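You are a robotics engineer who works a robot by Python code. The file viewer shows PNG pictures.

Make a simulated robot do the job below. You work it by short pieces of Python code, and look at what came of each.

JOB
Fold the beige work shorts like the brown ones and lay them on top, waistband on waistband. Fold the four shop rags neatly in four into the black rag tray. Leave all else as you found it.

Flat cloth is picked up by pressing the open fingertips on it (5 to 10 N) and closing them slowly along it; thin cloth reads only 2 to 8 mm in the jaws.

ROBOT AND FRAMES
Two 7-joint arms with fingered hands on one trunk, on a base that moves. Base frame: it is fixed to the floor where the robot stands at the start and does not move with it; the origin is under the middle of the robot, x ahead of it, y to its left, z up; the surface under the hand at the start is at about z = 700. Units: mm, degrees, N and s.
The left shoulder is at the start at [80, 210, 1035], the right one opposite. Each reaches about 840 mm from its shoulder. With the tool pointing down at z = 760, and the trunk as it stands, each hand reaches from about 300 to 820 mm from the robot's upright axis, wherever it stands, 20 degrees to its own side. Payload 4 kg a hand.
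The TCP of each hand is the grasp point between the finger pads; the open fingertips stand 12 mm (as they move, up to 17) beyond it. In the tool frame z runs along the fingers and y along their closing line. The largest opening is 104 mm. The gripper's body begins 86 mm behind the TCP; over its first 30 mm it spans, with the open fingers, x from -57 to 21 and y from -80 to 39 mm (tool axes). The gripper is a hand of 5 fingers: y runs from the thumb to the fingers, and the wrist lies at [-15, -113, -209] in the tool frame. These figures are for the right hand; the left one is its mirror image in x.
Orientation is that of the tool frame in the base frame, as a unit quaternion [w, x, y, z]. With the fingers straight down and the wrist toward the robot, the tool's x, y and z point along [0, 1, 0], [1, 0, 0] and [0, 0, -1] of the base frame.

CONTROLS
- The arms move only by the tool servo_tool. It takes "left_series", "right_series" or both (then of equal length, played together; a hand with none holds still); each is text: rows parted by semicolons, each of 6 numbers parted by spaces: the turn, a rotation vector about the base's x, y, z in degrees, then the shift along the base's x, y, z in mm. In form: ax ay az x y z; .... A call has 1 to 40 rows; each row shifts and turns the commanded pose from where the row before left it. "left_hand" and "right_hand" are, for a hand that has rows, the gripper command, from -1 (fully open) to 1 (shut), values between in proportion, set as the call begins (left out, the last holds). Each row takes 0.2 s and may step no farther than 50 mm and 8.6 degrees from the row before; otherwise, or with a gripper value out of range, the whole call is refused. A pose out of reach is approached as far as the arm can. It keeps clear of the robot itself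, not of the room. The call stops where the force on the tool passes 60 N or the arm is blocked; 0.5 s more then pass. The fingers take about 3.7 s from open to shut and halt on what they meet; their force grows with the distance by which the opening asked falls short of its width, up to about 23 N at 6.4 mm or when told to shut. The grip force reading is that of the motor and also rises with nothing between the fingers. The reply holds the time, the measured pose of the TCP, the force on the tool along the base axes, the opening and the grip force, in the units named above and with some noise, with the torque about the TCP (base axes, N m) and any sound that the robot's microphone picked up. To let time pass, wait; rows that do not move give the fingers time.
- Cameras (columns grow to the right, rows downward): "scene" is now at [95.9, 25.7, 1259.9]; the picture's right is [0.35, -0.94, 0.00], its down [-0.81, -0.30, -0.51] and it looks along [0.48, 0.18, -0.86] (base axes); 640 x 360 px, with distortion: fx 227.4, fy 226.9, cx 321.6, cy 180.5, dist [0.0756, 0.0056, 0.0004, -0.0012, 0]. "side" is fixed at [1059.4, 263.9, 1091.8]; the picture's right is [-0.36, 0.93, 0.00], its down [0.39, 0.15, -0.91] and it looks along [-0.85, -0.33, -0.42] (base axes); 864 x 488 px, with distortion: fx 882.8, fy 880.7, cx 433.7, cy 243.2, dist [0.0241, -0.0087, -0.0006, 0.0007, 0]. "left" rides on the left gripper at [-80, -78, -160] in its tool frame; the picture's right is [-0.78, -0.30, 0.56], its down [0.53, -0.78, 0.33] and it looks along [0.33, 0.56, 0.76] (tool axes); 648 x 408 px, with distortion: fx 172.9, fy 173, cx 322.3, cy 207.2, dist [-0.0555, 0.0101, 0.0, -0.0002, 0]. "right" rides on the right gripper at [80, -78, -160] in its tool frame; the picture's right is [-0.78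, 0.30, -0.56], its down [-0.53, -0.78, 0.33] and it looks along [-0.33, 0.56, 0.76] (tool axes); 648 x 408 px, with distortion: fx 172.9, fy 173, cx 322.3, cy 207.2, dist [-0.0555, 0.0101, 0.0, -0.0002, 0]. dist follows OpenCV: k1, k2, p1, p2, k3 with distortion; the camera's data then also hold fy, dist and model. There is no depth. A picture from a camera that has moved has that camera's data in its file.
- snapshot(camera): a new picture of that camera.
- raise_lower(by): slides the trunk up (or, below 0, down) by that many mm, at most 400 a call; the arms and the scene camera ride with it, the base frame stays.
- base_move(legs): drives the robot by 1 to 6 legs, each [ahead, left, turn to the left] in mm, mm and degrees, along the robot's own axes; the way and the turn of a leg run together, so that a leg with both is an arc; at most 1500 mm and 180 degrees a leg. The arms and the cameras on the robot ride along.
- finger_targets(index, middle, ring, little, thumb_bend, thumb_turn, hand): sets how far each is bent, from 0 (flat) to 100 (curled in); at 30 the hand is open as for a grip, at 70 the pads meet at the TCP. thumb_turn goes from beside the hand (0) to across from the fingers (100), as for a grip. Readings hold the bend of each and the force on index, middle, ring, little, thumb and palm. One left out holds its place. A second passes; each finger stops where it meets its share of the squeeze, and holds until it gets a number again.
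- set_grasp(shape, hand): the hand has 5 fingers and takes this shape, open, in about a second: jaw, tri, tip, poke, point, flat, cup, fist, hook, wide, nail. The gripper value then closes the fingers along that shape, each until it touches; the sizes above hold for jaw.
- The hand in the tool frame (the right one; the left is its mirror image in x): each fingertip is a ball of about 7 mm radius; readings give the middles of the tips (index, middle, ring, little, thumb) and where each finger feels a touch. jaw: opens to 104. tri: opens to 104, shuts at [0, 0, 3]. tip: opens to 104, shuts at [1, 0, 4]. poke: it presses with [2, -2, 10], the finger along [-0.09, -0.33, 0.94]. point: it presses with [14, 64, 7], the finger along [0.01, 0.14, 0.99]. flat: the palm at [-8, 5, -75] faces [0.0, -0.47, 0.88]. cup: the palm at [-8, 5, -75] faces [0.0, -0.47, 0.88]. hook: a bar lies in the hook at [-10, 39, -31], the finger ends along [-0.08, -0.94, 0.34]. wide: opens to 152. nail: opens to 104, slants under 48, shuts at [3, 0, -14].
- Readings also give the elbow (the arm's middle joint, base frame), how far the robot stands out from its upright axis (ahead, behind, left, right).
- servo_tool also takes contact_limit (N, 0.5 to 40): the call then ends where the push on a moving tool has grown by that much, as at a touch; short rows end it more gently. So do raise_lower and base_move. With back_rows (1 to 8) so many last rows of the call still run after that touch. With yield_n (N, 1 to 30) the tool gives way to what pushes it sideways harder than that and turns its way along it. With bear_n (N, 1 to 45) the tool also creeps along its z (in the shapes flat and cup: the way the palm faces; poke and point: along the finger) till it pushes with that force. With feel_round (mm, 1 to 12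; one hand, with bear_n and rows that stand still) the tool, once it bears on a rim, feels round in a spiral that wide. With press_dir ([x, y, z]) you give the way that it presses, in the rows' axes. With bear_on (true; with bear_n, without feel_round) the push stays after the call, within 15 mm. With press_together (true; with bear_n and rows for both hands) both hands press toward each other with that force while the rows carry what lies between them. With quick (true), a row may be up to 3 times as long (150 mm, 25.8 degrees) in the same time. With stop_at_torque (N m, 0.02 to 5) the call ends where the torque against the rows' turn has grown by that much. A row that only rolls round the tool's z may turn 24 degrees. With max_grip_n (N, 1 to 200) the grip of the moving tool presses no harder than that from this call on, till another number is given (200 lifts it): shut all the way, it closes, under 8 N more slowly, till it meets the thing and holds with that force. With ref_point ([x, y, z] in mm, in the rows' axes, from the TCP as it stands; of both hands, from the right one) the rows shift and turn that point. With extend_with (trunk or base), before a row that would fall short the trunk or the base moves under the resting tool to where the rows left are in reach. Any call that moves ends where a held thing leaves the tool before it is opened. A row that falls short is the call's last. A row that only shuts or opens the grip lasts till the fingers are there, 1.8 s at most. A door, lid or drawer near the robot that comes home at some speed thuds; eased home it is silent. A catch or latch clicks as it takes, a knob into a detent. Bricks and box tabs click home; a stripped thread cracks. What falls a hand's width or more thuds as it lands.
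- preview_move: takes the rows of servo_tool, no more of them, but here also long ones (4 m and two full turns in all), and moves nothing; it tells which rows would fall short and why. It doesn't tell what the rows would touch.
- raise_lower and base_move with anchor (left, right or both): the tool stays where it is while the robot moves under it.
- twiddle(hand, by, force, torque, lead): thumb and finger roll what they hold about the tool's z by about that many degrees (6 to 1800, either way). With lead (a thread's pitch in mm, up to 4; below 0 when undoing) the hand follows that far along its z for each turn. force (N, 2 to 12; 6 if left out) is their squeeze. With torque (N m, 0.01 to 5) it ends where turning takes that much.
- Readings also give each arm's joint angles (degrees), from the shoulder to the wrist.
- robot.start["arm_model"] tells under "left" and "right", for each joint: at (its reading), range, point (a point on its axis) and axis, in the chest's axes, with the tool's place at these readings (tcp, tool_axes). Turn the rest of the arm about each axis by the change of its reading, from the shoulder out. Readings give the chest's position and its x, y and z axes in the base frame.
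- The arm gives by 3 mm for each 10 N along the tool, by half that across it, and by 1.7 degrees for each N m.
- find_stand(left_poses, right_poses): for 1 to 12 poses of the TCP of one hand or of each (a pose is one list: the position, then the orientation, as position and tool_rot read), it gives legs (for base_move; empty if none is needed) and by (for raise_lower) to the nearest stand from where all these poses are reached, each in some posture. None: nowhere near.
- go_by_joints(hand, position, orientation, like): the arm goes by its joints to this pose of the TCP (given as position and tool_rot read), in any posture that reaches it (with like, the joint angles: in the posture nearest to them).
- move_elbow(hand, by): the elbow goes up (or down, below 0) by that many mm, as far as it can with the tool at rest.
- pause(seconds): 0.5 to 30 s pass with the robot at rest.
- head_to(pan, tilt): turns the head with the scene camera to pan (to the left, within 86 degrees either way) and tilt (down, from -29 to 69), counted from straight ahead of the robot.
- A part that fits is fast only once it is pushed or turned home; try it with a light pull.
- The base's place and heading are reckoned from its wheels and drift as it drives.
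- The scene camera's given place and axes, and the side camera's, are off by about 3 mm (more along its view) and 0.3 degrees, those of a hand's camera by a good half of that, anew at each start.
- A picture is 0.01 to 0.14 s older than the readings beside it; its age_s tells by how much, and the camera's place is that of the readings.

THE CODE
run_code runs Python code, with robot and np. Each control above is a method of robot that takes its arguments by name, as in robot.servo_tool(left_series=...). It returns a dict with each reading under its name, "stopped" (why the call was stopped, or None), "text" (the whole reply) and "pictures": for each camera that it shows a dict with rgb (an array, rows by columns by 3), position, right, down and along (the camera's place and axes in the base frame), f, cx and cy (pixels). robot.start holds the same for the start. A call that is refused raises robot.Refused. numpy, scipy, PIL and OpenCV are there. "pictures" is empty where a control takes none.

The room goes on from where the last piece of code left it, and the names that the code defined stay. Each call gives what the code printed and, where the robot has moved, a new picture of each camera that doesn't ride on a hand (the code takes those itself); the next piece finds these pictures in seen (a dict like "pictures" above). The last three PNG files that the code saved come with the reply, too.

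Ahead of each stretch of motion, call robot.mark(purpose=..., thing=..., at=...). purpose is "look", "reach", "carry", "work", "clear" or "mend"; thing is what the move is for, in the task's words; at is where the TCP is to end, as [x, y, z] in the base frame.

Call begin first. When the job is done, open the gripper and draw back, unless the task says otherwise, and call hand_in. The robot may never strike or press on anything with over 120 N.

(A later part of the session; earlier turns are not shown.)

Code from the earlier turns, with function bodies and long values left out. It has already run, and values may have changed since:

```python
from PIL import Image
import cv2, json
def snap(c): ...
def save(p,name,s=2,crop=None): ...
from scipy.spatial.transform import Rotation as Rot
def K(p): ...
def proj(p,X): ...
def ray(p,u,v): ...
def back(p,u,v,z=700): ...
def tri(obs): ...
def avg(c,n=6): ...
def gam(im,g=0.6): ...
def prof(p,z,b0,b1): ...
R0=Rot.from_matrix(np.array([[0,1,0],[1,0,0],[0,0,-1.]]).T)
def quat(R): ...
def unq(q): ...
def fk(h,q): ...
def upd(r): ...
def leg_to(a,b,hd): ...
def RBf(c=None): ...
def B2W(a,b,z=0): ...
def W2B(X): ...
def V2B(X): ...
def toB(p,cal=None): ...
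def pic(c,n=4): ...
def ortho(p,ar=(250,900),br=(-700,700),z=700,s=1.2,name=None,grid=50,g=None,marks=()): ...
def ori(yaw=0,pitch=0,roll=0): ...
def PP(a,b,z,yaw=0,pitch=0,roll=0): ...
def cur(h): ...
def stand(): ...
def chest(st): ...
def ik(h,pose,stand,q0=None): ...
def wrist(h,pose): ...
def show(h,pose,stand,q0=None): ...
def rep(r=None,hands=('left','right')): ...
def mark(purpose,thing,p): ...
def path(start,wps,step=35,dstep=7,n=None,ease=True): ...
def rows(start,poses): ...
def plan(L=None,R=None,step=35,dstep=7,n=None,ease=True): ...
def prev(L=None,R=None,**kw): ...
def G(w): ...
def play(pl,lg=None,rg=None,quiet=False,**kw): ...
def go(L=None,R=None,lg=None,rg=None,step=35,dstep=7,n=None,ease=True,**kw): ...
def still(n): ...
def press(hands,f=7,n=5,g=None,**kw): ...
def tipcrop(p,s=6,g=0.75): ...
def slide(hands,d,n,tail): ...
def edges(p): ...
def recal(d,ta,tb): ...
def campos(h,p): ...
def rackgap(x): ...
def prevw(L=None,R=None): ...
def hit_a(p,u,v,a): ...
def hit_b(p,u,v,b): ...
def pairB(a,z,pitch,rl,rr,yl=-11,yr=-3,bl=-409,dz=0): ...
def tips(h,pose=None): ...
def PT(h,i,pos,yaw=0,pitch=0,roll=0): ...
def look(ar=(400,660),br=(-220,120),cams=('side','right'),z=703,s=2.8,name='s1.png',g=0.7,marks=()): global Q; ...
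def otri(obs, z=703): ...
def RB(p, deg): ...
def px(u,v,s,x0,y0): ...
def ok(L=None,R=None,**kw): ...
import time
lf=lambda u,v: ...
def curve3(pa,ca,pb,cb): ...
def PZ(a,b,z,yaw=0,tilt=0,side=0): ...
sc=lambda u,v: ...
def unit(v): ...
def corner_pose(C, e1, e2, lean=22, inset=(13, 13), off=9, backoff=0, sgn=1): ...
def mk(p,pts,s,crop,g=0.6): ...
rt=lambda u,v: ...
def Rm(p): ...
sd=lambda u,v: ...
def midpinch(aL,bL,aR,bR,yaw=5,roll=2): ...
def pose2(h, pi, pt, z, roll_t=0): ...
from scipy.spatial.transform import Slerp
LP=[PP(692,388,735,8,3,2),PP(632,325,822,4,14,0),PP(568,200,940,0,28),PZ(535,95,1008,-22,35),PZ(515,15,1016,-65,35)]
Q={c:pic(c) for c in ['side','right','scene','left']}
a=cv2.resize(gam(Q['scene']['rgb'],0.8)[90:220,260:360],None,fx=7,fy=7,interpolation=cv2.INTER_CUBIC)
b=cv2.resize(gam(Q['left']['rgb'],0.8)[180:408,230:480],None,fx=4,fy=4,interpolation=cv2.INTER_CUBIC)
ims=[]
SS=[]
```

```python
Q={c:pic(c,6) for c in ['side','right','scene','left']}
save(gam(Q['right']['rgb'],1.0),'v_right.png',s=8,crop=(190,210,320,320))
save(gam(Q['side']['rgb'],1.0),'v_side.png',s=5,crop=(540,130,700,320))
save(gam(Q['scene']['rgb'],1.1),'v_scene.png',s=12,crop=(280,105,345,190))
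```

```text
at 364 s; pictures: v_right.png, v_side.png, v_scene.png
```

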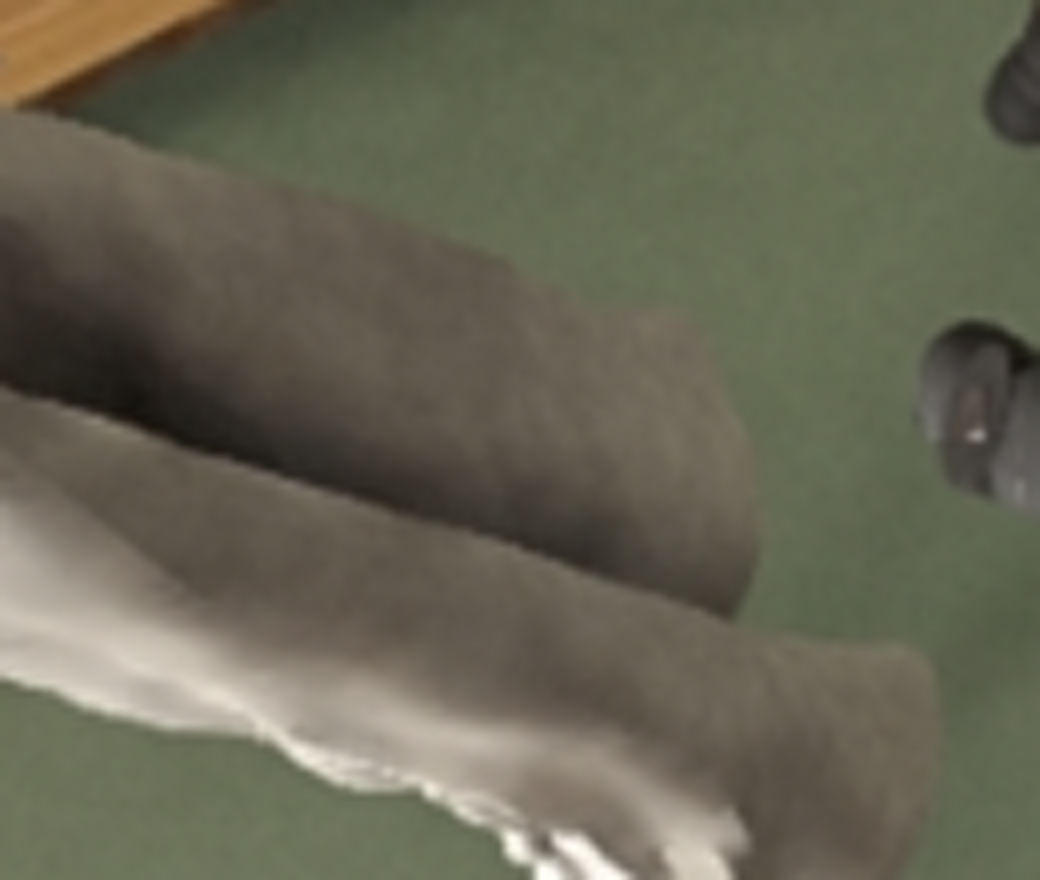

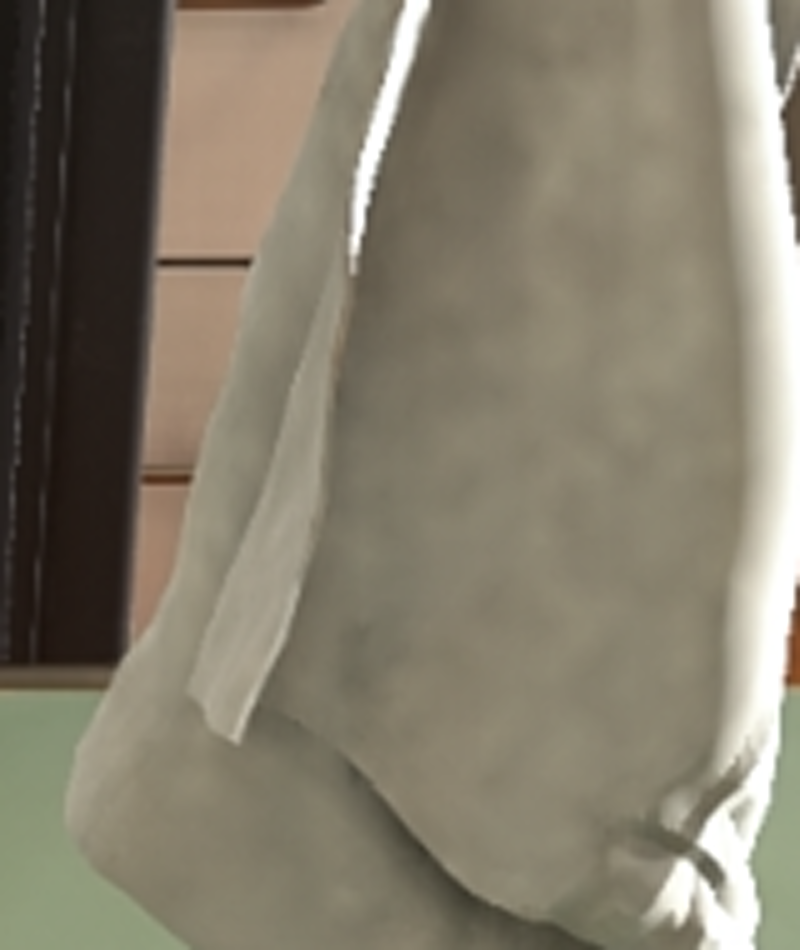

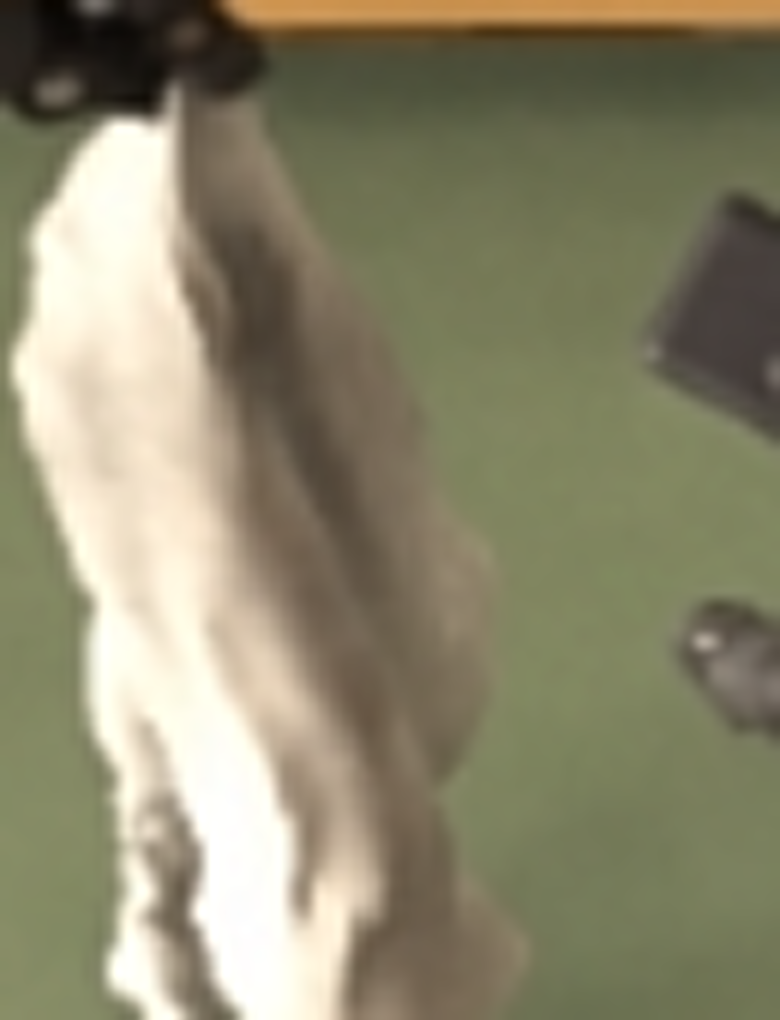

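```python
sd=lambda u,v:(Q['side'],*px(u,v,5,540,130));rt=lambda u,v:(Q['right'],*px(u,v,8,190,210));sc=lambda u,v:(Q['scene'],*px(u,v,12,280,105))
for s_ in [(237,743),(190,695)]:
    print(s_,tri([sd(*s_),rt(682,315)]),tri([sd(*s_),rt(682,315),sc(485,550)]))
# epipolar line of the side tip in the right camera
o=Q['side']['position'];d=ray(Q['side'],*px(237,743,5,540,130))
for a in range(520,600,10):
    X=o+d*(a-o[0])/d[0];uv=proj(Q['right'],X)[0];us=proj(Q['scene'],X)[0]
    print(X.round(0),((uv-[190,210]+0.5)*8).round(),((us-[280,105]+0.5)*12).round(), np.linalg.norm(X-cur('left')[0]).round())
print('edge up');curve3(sd,[(262,700),(290,630),(322,510),(345,330),(355,250),(390,110)],rt,[(682,315),(590,312),(510,262),(350,200),(200,162),(0,100)])
print('silhouette');curve3(sd,[(190,695),(230,590),(290,400),(340,250)],rt,[(682,315),(590,312),(510,262),(350,200),(200,162),(0,100)])
print('edge low');curve3(sd,[(190,695),(265,705),(350,760),(420,845)],rt,[(682,315),(740,420),(757,500),(757,560),(735,615)])
```

```text
(237, 743) (array([557. , -38.7, 822.2]), [array([-0.6,  0.1]), array([-0.2,  0.1])]) (array([557.8, -37. , 822.6]), [array([2.2, 0.2]), array([-1.3,  0.2]), array([1.2, 0.4])])
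(190, 695) (array([552.8, -42.1, 827.7]), [array([ 3.3, -0.4]), array([ 1.2, -0.4])]) (array([553.5, -39.2, 827.9]), [array([ 7.8, -0.2]), array([-0.4,  0.1]), array([2. , 0.4])])
[520. -31. 803.] [738. 505.] [476. 732.] 214.0
[530. -33. 808.] [721. 453.] [484. 685.] 210.0
[540. -35. 814.] [705. 402.] [492. 638.] 207.0
[550. -37. 819.] [690. 352.] [500. 591.] 204.0
[560. -39. 824.] [674. 302.] [508. 544.] 202.0
[570. -41. 829.] [659. 254.] [517. 498.] 200.0
[580. -43. 834.] [645. 206.] [525. 451.] 199.0
[590. -45. 839.] [630. 158.] [533. 404.] 199.0
edge up
   [556.3 -35.2 828.4] 0.1
   [553.6 -31.9 837.4] 0.1
   [548.  -27.8 852.4] 0.2
   [543.5 -25.8 876.3] 0.1
   [541.3 -25.1 886.7] 0.1
   [537.9 -21.5 904.8] 0.2
silhouette
   [552.8 -42.1 827.7] 5.3
   [547.  -38.8 840.2] 0.1
   [538.7 -31.4 864.4] 0.0
   [538.8 -26.5 885.8] 0.2
edge low
   [531.8 -40.3 816.9] 0.0
   [502.4 -23.6 800.5] 0.0
   [504.5 -15.1 791.7] 10.1
   [510.4  -8.9 780. ] 19.1
at 364 s; pictures: none, as the robot has not moved
```

```python
am=robot.start['arm_model']
try:
    print([j['range'] for j in am['left']['joints']]);print([j['range'] for j in am['right']['joints']])
except Exception as e: print(am['left'].keys() if isinstance(am['left'],dict) else am['left'])
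for pos in [(515,15,1016),(480,15,1016),(515,-20,1016)]:
  for tl in (35,20):
    for yw in (-90,-105,-120):
        print(pos,tl,yw,ok(L=[PZ(*pos,yw,tl)])[1][:90])
def HP(P,az,th,tilt=0):
    # fingers at azimuth az, tool z leaning th degrees from straight down toward az+90; tilt about tool x
    return (np.array(P,float),Rot.from_euler('z',az,degrees=True)*Rot.from_euler('x',th,degrees=True)*Rot.from_euler('y',-tilt,degrees=True)*R0)
print(HP((0,0,0),0,45)[1].as_matrix().round(2))
for az in (10,30,45,60):
    for th in (35,50,65):
        for tl in (0,20):
            print(az,th,tl,ok(R=[HP((530,-50,832),az,th,tl)])[1][:90])
```

```text
dict_keys(['at', 'range', 'point', 'axis', 'slides', 'tcp', 'tool_axes'])
(515, 15, 1016) 35 -90 every row is in reach
(515, 15, 1016) 35 -105 every row is in reach
(515, 15, 1016) 35 -120 every row is in reach
(515, 15, 1016) 20 -90 every row is in reach
(515, 15, 1016) 20 -105 every row is in reach
(515, 15, 1016) 20 -120 every row is in reach
(480, 15, 1016) 35 -90 every row is in reach
(480, 15, 1016) 35 -105 every row is in reach
(480, 15, 1016) 35 -120 every row is in reach
(480, 15, 1016) 20 -90 every row is in reach
(480, 15, 1016) 20 -105 every row is in reach
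(480, 15, 1016) 20 -120 every row is in reach
(515, -20, 1016) 35 -90 every row is in reach
(515, -20, 1016) 35 -105 every row is in reach
(515, -20, 1016) 35 -120 every row is in reach
(515, -20, 1016) 20 -90 every row is in reach
(515, -20, 1016) 20 -105 every row is in reach
(515, -20, 1016) 20 -120 every row is in reach
[[ 0.   1.   0. ]
 [ 0.7  0.   0.7]
 [ 0.7  0.  -0.7]]
10 35 0 every row is in reach
10 35 20 every row is in reach
10 50 0 every row is in reach
10 50 20 every row is in reach
10 65 0 every row is in reach
10 65 20 every row is in reach
30 35 0 every row is in reach
30 35 20 every row is in reach
30 50 0 every row is in reach
30 50 20 every row is in reach
30 65 0 every row is in reach
30 65 20 every row is in reach
45 35 0 every row is in reach
45 35 20 every row is in reach
45 50 0 every row is in reach
45 50 20 every row is in reach
45 65 0 every row is in reach
45 65 20 every row is in reach
60 35 0 every row is in reach
60 35 20 every row is in reach
60 50 0 every row is in reach
60 50 20 every row is in reach
60 65 0 every row is in reach
60 65 20 every row is in reach
at 364 s; pictures: scene, side
```

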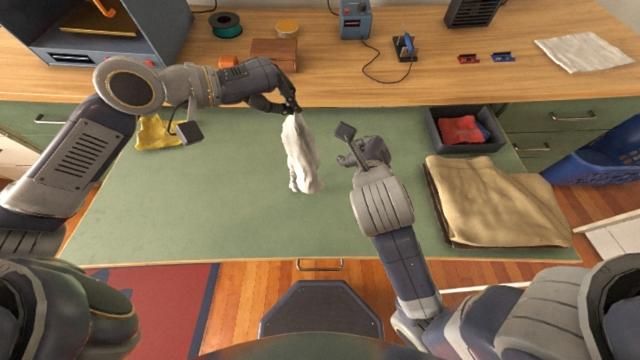

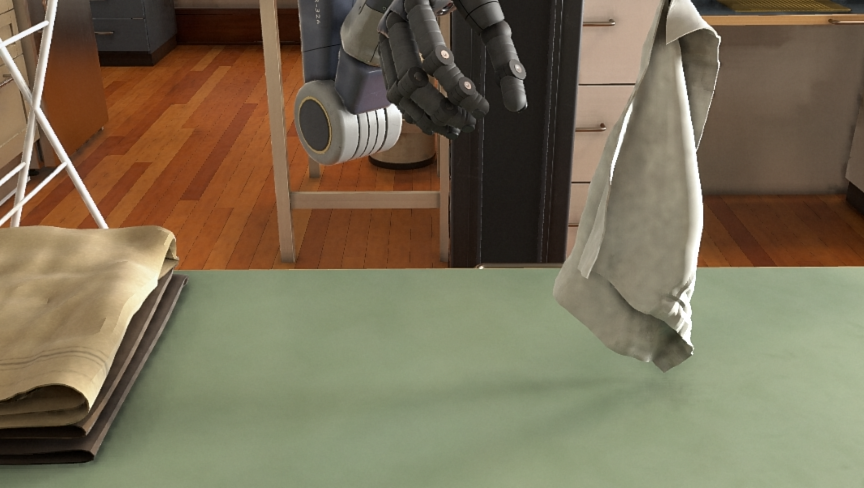

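```python
L1=PZ(525,15,1016,-116,35)
Rp=HP((505,-40,830),18,52,0);Rp=(Rp[0]-75*Rp[1].as_matrix()[:,2],Rp[1]);print(Rp[0].round())
print(ok(L=[L1],R=[Rp],dstep=5))
mark('reach','white shop rag, second corner',Rp[0])
go(L=[L1],R=[Rp],rg=G(32),dstep=5)
time.sleep(2)
Q={c:pic(c,1) for c in ['side','right','scene','left']}
```

```text
[523. -96. 876.]
(True, 'every row is in reach')
t 368.0 stopped None stand [  48.5  -34.1   -0.2 1111.2] clock 05 17:13
  left [ 525.1   15.3 1014.4] F [-0.6  1.5  1.8] w 0.0 gf 22.8 ff [0.0, 0.1, 0.0, 0.0, 0.0, 0.0] elb [ 375.  326. 1018.] q [ 29.  74. -58.  61. 133. -98. -74.]
  right [523.4 -96.4 876.4] F [-2.1 -1.8  0.2] w 31.2 gf 0.0 ff [0.1, 0.0, 0.0, 0.1, 0.0, 0.0] elb [ 227. -225.  828.] q [ -8.  23.  20.  99.  51. -97.   6.]
at 370 s; pictures: scene, side
```

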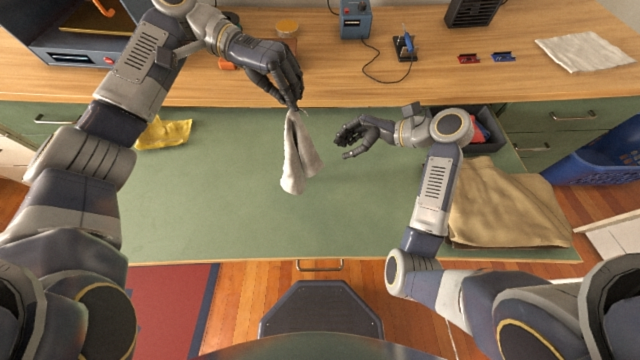

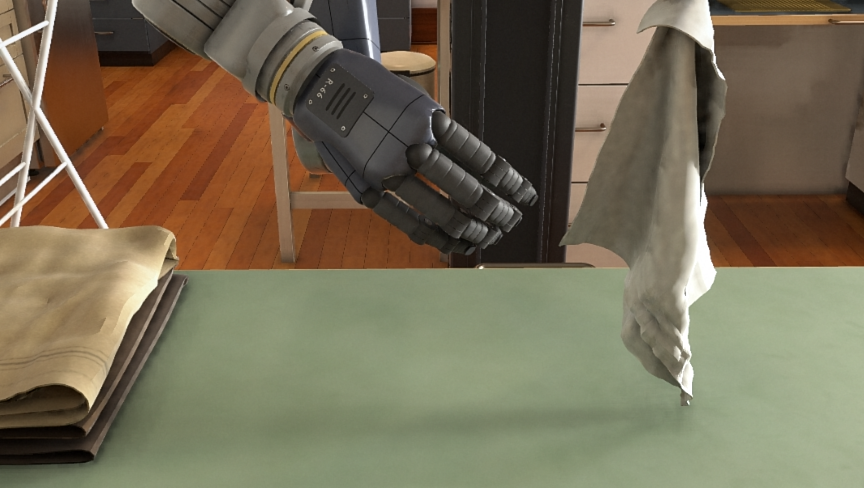

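```python
time.sleep(1.5)
Q={c:pic(c,5) for c in ['side','right','scene','left']}
save(gam(Q['right']['rgb'],0.8),'v_right.png',s=5,crop=(150,160,370,340))
save(gam(Q['side']['rgb'],0.9),'v_side.png',s=3,crop=(400,60,760,400))
save(gam(Q['scene']['rgb'],1.0),'v_scene.png',s=8,crop=(270,90,400,210))
```

```text
at 372 s; pictures: v_right.png, v_side.png, v_scene.png
```

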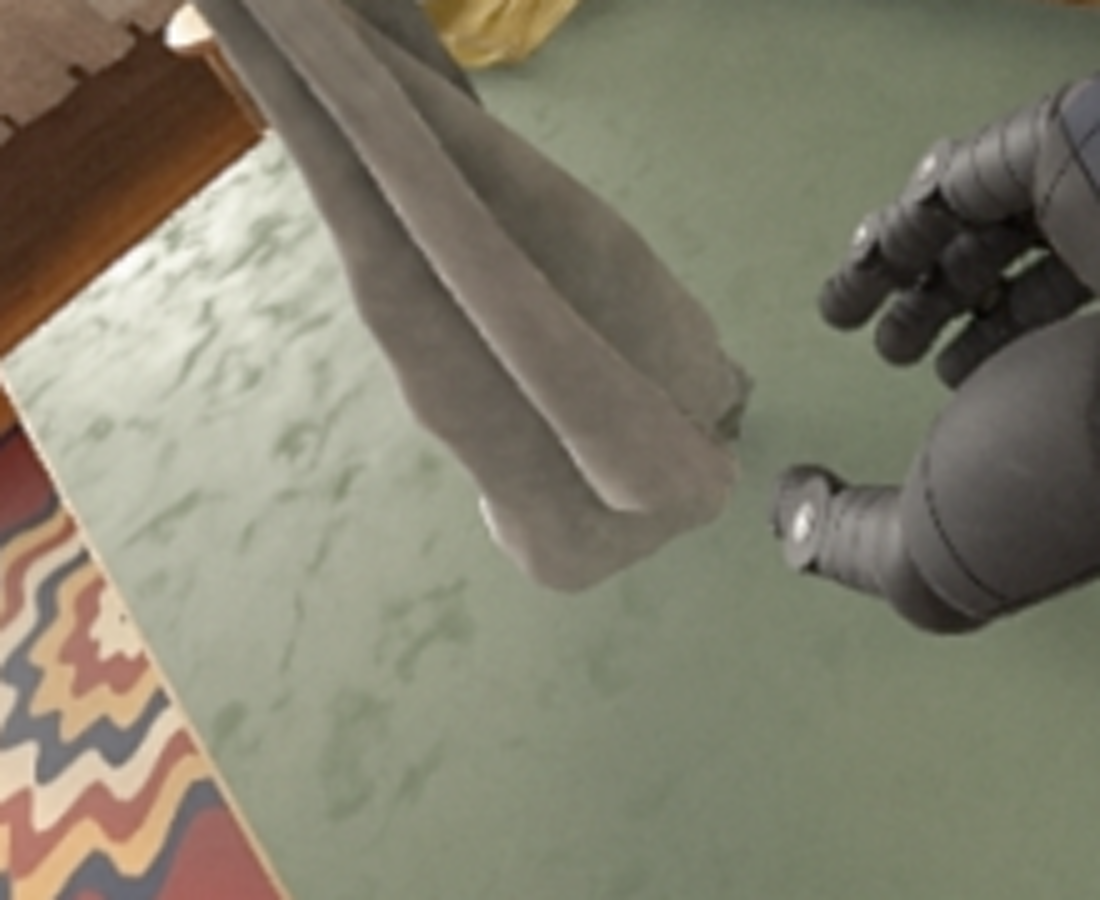

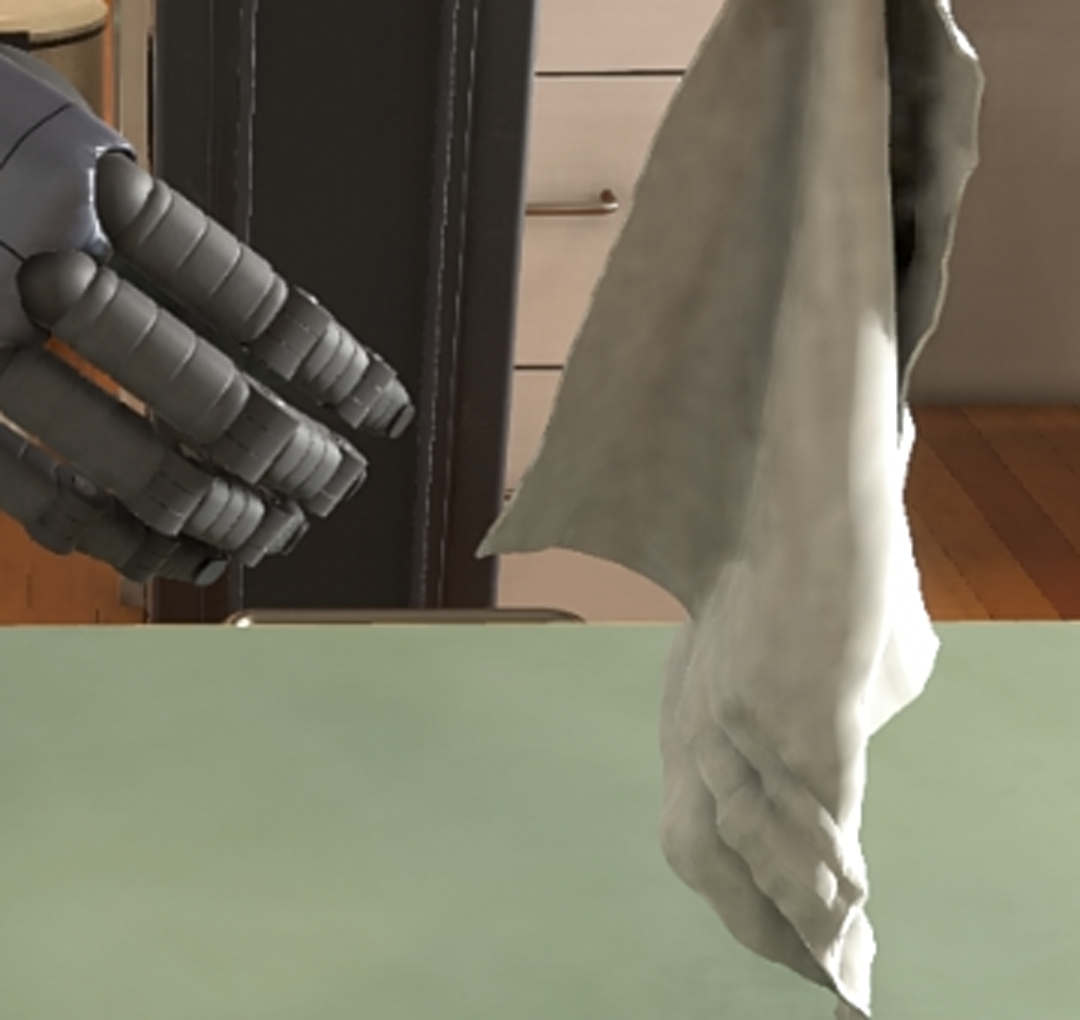

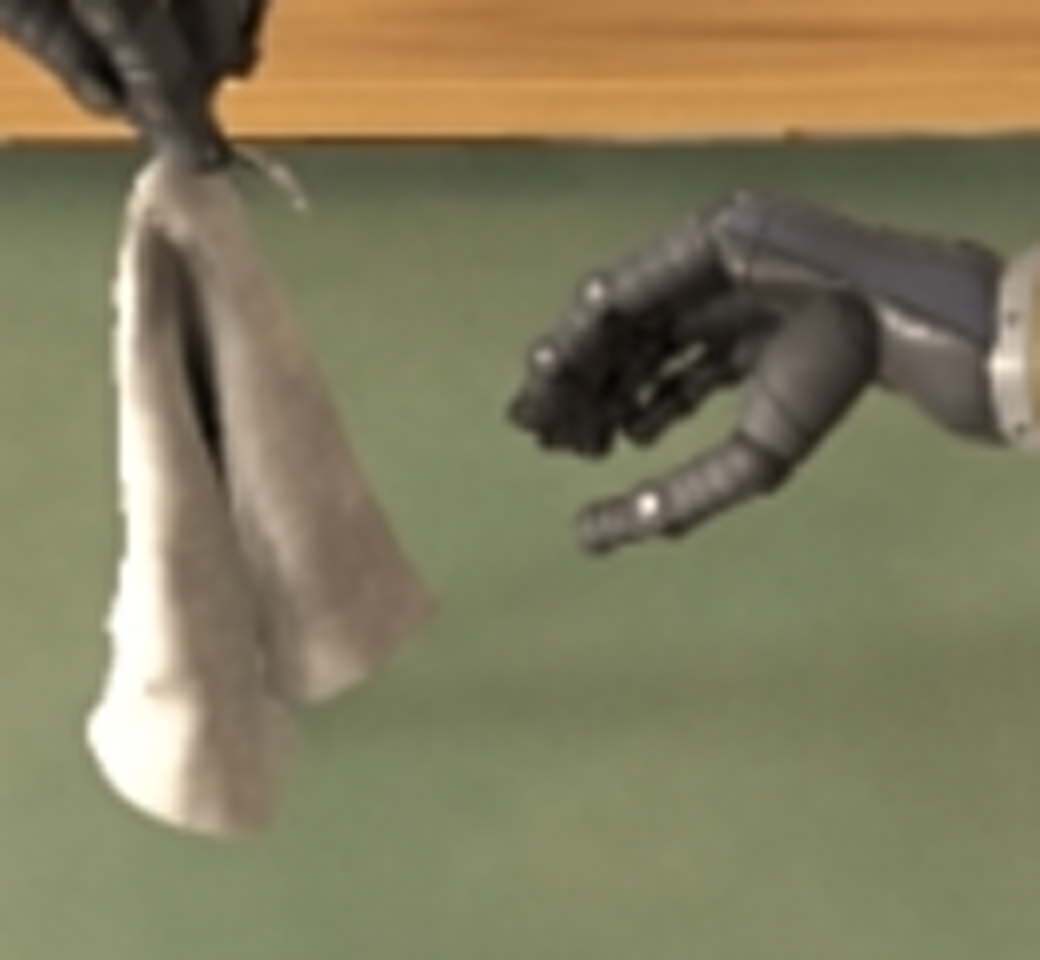

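```python
sd=lambda u,v:(Q['side'],*px(u,v,3,400,60));rt=lambda u,v:(Q['right'],*px(u,v,5,150,160));sc=lambda u,v:(Q['scene'],*px(u,v,8,270,90))
X1,e=tri([sd(476,556),sc(441,604)]);print(X1,e,((proj(Q['right'],X1)[0]-[150,160]+.5)*5).round())
o=Q['side']['position'];d=ray(Q['side'],*px(476,556,3,400,60))
for a in range(480,540,10):
    X=o+d*(a-o[0])/d[0];uv=proj(Q['right'],X)[0];us=proj(Q['scene'],X)[0]
    print(X.round(0),((uv-[150,160]+0.5)*5).round(),((us-[270,90]+0.5)*8).round(), np.linalg.norm(X-cur('left')[0]).round())
print('up');curve3(sd,[(505,510),(535,465),(565,370),(610,250),(660,120)],sc,[(441,604),(410,565),(370,485),(320,370),(270,270),(235,185)])
print('low');curve3(sd,[(520,552),(560,547),(620,565),(670,595),(692,620)],sc,[(441,604),(395,645),(360,682),(320,702),(295,700)])
T=tips('right');print(T.round())
for c,f,s,x0,y0 in [('side',sd,3,400,60),('scene',sc,8,270,90)]:
    print(c,[((proj(Q[c],t)[0]-[x0,y0]+.5)*s).round() for t in T[[0,1,4]]])
```

```text
[507.1 -48.6 823.6] [array([ 3., -0.]), array([0.8, 0.1])] [742. 468.]
[480. -46. 811.] [695. 560.] [442. 692.] 217.0
[490. -48. 816.] [714. 527.] [446. 660.] 212.0
[500. -50. 820.] [733. 495.] [451. 628.] 206.0
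[510. -51. 825.] [752. 462.] [455. 596.] 201.0
[520. -53. 830.] [772. 430.] [460. 564.] 197.0
[530. -55. 834.] [791. 397.] [464. 533.] 193.0
up
   [503.6 -44.1 834.1] 0.1
   [504.8 -37.8 846.3] 0.1
   [501.  -31.9 868.9] 0.2
   [500.2 -23.7 898.1] 0.4
   [502.8 -15.2 929.5] 0.3
low
   [501.2 -39.3 821.9] 0.1
   [490.3 -27.5 818.1] 0.1
   [480.6 -10.2 808.6] 0.0
   [482.8   2.6 801.3] 0.0
   [486.7   6.1 796. ] 3.2
[[ 543.  -83.  878.]
 [ 546.  -93.  865.]
 [ 550. -107.  855.]
 [ 559. -122.  851.]
 [ 500. -101.  875.]]
side [array([365., 400.]), array([319., 462.]), array([270., 345.])]
scene [array([555., 418.]), array([581., 437.]), array([617., 531.])]
at 372 s; pictures: none, as the robot has not moved
```

```python
C=np.array([507,-53,823.5]);e1=unit(np.array([-.12,.38,.92]));e2=unit(np.array([-.62,.76,-.2]))
P=C+14*e1+15*e2
Rg=HP(P,27,56,0);M=Rg[1].as_matrix();Rg=(P-3.5*M[:,2]-3*M[:,0]+2*M[:,1],Rg[1]);print(Rg[0].round(1),ok(R=[Rg]))
mark('reach','white shop rag, second corner',Rg[0])
go(R=[Rg],rg=G(22),step=16)
Q={c:pic(c,2) for c in ['side','right','scene']}
save(gam(Q['right']['rgb'],0.8),'v_right.png',s=5,crop=(200,160,400,340))
save(gam(Q['side']['rgb'],0.9),'v_side.png',s=3,crop=(440,100,760,360))
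save(gam(Q['scene']['rgb'],1.0),'v_scene.png',s=8,crop=(270,100,380,200))
```

```text
[499.9 -39.5 832.8] (True, 'every row is in reach')
t 373.5 stopped None stand [  48.6  -34.2   -0.2 1111.2] clock 05 17:15
  right [499.8 -38.6 833. ] F [-0.8 -1.9  1.2] w 21.2 gf 0.0 ff [0.0, 0.0, 0.0, 0.0, 0.1, 0.1] elb [ 203. -222.  821.] q [-14.  19.  18.  92.  56. -90.  -1.]
at 373 s; pictures: scene, side, v_right.png, v_side.png, v_scene.png
```

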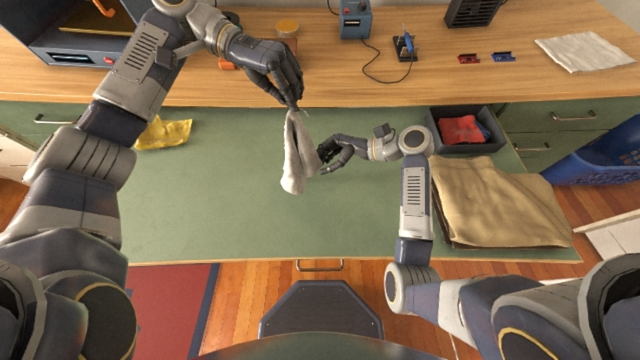

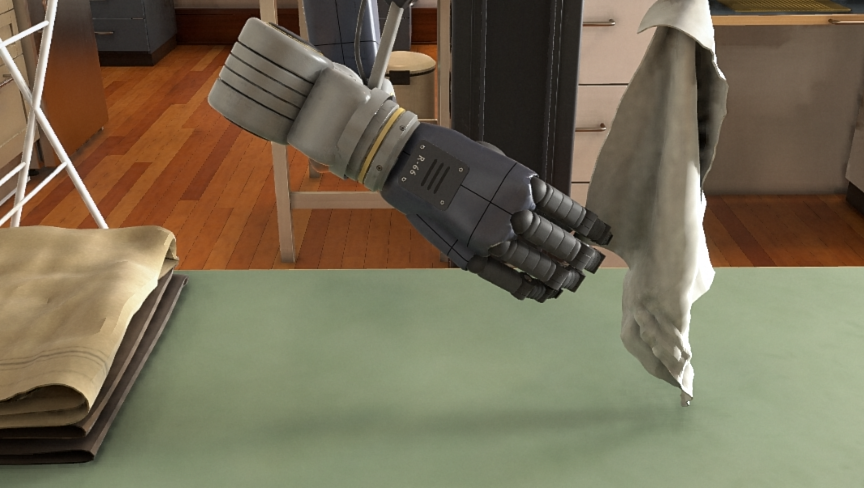

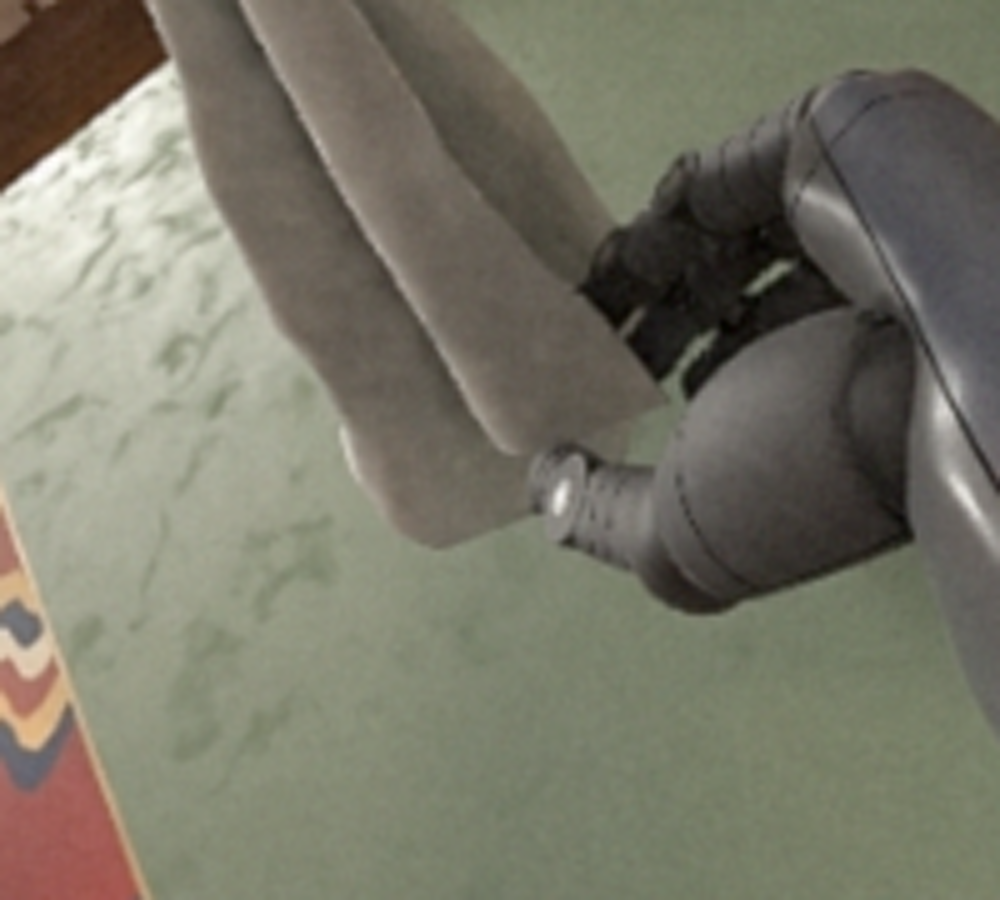

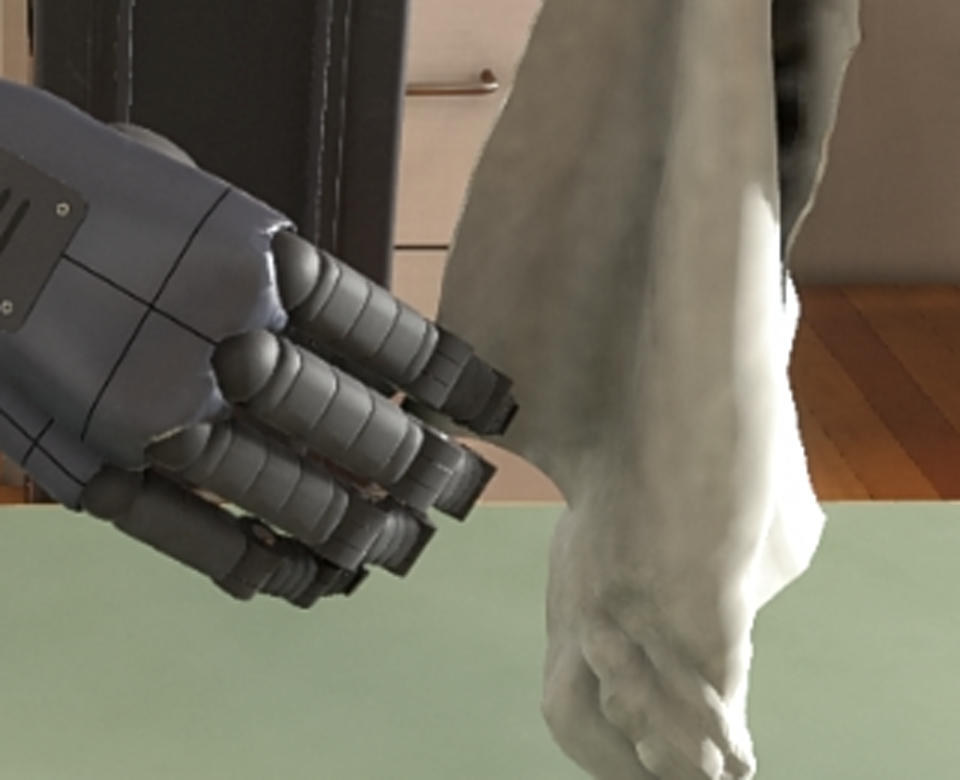

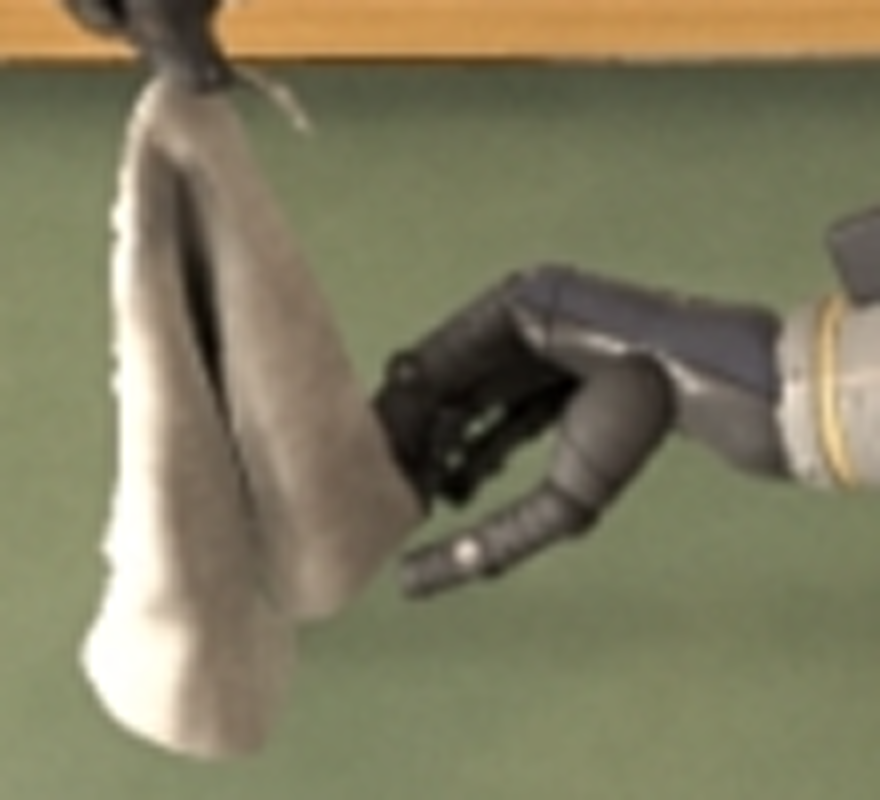

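```python
c=cur('right')
go(R=[(c[0]+np.array([-1,1,3.]),c[1])],rg=1,n=6)
Q={c:pic(c,2) for c in ['side','right','scene']}
save(gam(Q['right']['rgb'],0.8),'v_right.png',s=5,crop=(200,160,400,340))
save(gam(Q['scene']['rgb'],1.0),'v_scene.png',s=8,crop=(270,100,380,200))
```

```text
t 376.1 stopped None stand [  48.5  -34.1   -0.2 1111.2] clock 05 17:15
  right [498.7 -37.6 835.7] F [-0.5 -1.   0. ] w 0.0 gf 23.1 ff [0.0, 0.0, 0.0, 0.1, 0.0, 0.0] elb [ 203. -222.  821.] q [-14.  19.  18.  92.  56. -91.  -0.]
at 376 s; pictures: scene, side, v_right.png, v_scene.png
```

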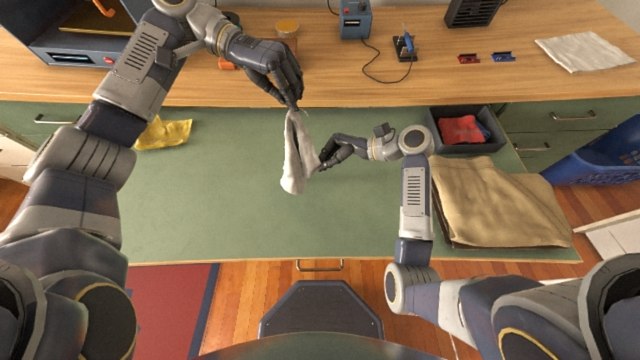

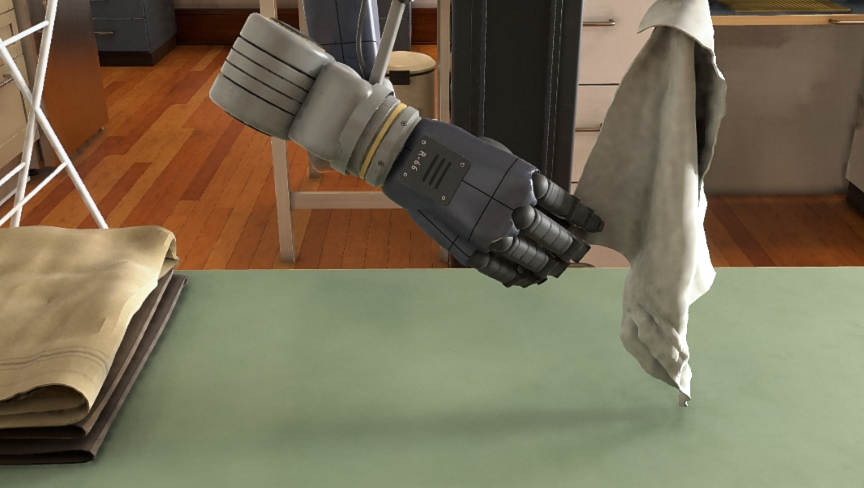

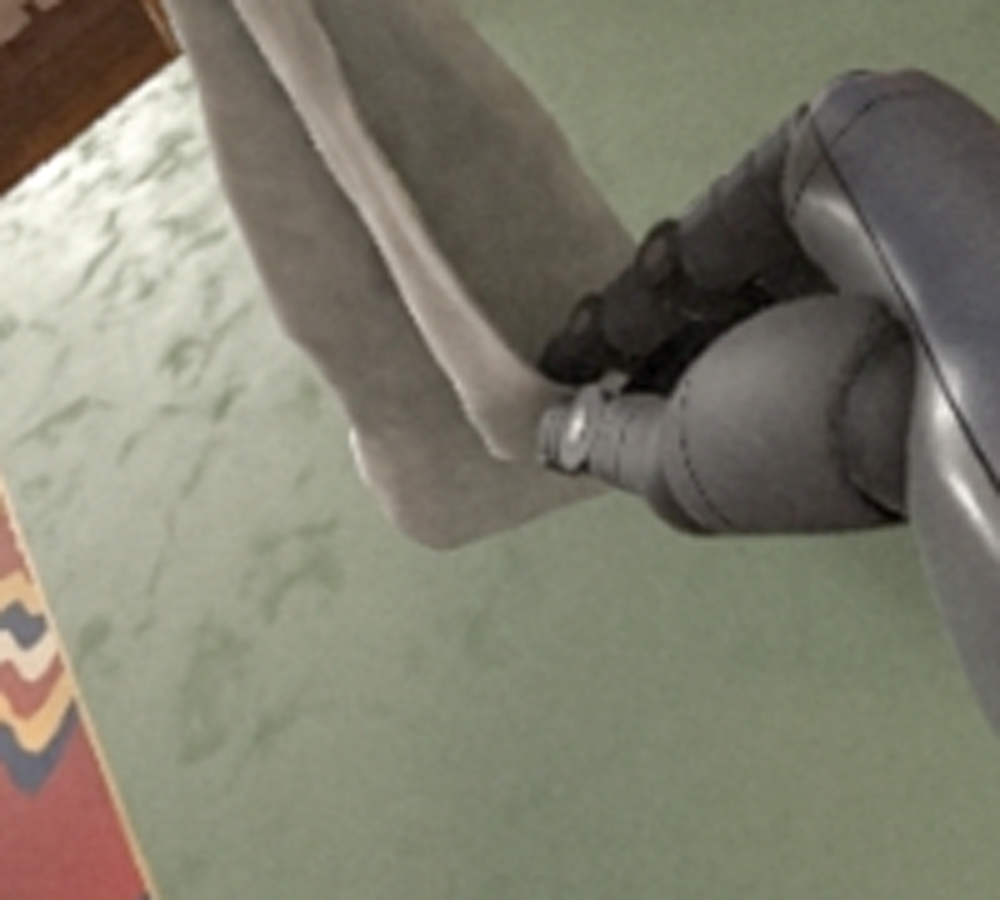

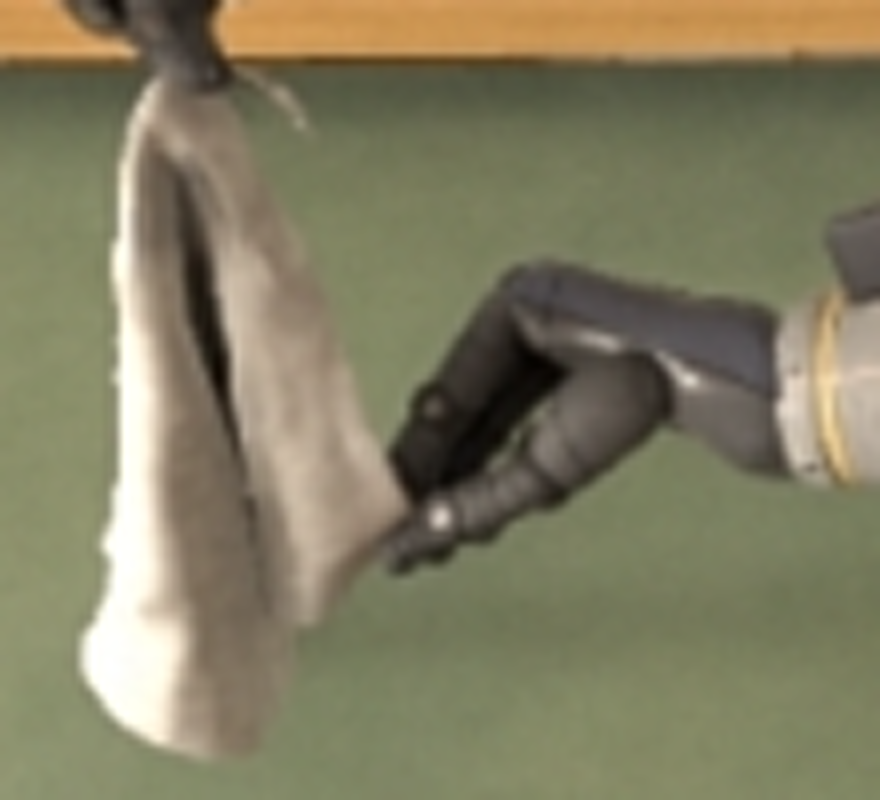

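```python
Lf=PP(485,60,968,-88,32,-8);Rf=PP(485,-125,968,0,28,-3)
cl=cur('left');cr=cur('right')
sL=Slerp([0,1],Rot.concatenate([cl[1],Lf[1]]));sR=Slerp([0,1],Rot.concatenate([cr[1],Rf[1]]))
Lm=(np.array([505,38,992.]),sL(.5));Rm_=(np.array([492,-108,886.]),sR(.5))
pl=plan([Lm,Lf],[Rm_,Rf],step=22,dstep=6)
print([round(np.linalg.norm(a[0]-b[0])) for a,b in zip(pl['left'],pl['right'])],ok([Lm,Lf],[Rm_,Rf],step=22,dstep=6))
mark('work','white shop rag, spread out',Rf[0])
play(pl)
time.sleep(1)
Q={c:pic(c,1) for c in ['side','right','scene']}
save(gam(Q['scene']['rgb'],0.9),'v_scene.png',s=5,crop=(230,80,430,240))
```

```text
[186, 185, 184, 183, 183, 182, 182, 180, 179, 179, 179, 180, 181, 183, 185] (True, 'every row is in reach')
t 379.6 stopped None stand [  48.5  -34.1   -0.2 1111.2] clock 05 17:16
  left [484.3  59.4 967.7] F [ 1.  -5.   3.2] w 0.0 gf 23.0 ff [0.1, 0.0, 0.1, 0.1, 0.1, 0.1] elb [246. 428. 997.] q [ 62.  69. -71. 123.  82. -62. -41.]
  right [ 485.  -123.4  969.5] F [-1.   4.1 -0.8] w 0.0 gf 23.1 ff [0.0, 0.0, 0.0, 0.0, 0.1, 0.1] elb [ 200. -203.  822.] q [-32.  20.  -5. 135. -32. -95.  13.]
at 381 s; pictures: scene, side, v_scene.png
```

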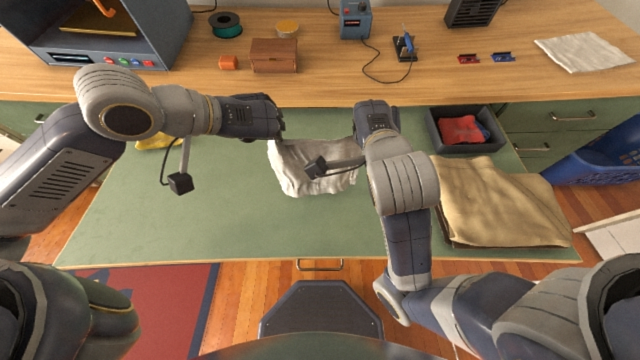

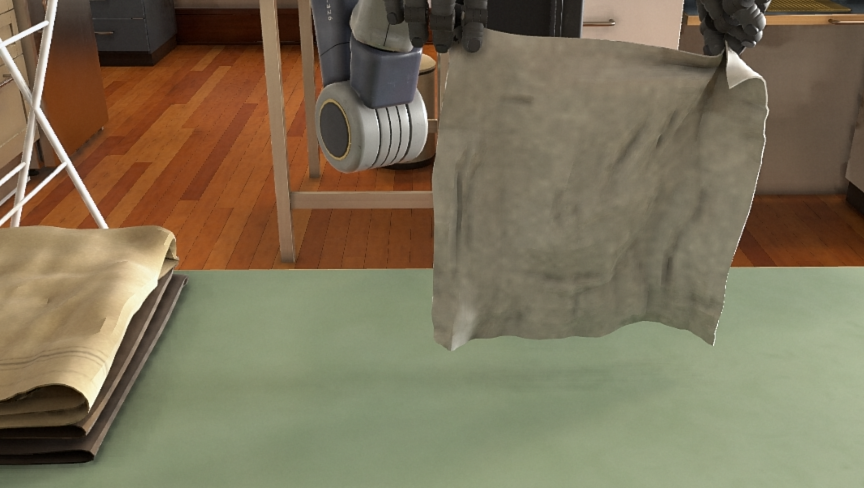

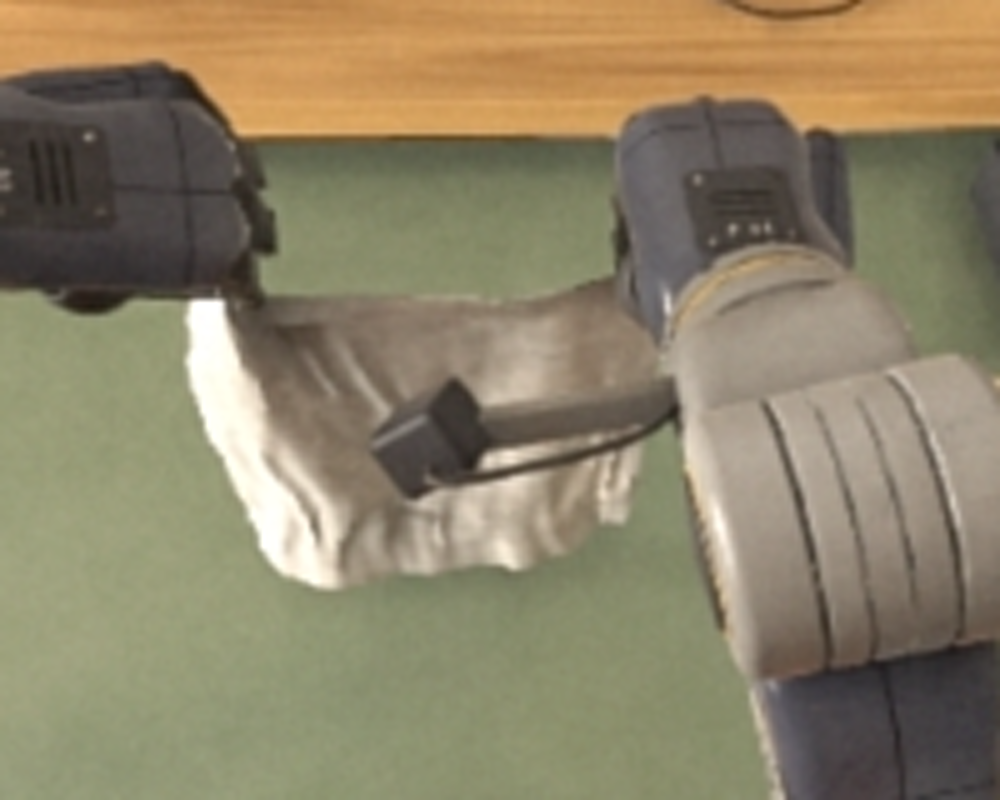

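```python
Q={c:pic(c,4) for c in ['side','right','scene','left']}
save(gam(Q['side']['rgb'],0.9),'v_side.png',s=7,crop=(670,0,800,130))
save(gam(Q['left']['rgb'],0.9),'v_left.png',s=6,crop=(270,190,430,340))
save(gam(Q['right']['rgb'],0.9),'v_right.png',s=4,crop=(100,100,380,330))
print(tips('left').round(1))
```

```text
[[ 481.3   48.6  960.3]
 [ 493.5   67.5  971.2]
 [ 508.7   63.1  982.3]
 [ 513.3   63.2 1001.3]
 [ 484.3   60.3  965.2]]
at 381 s; pictures: v_side.png, v_left.png, v_right.png
```

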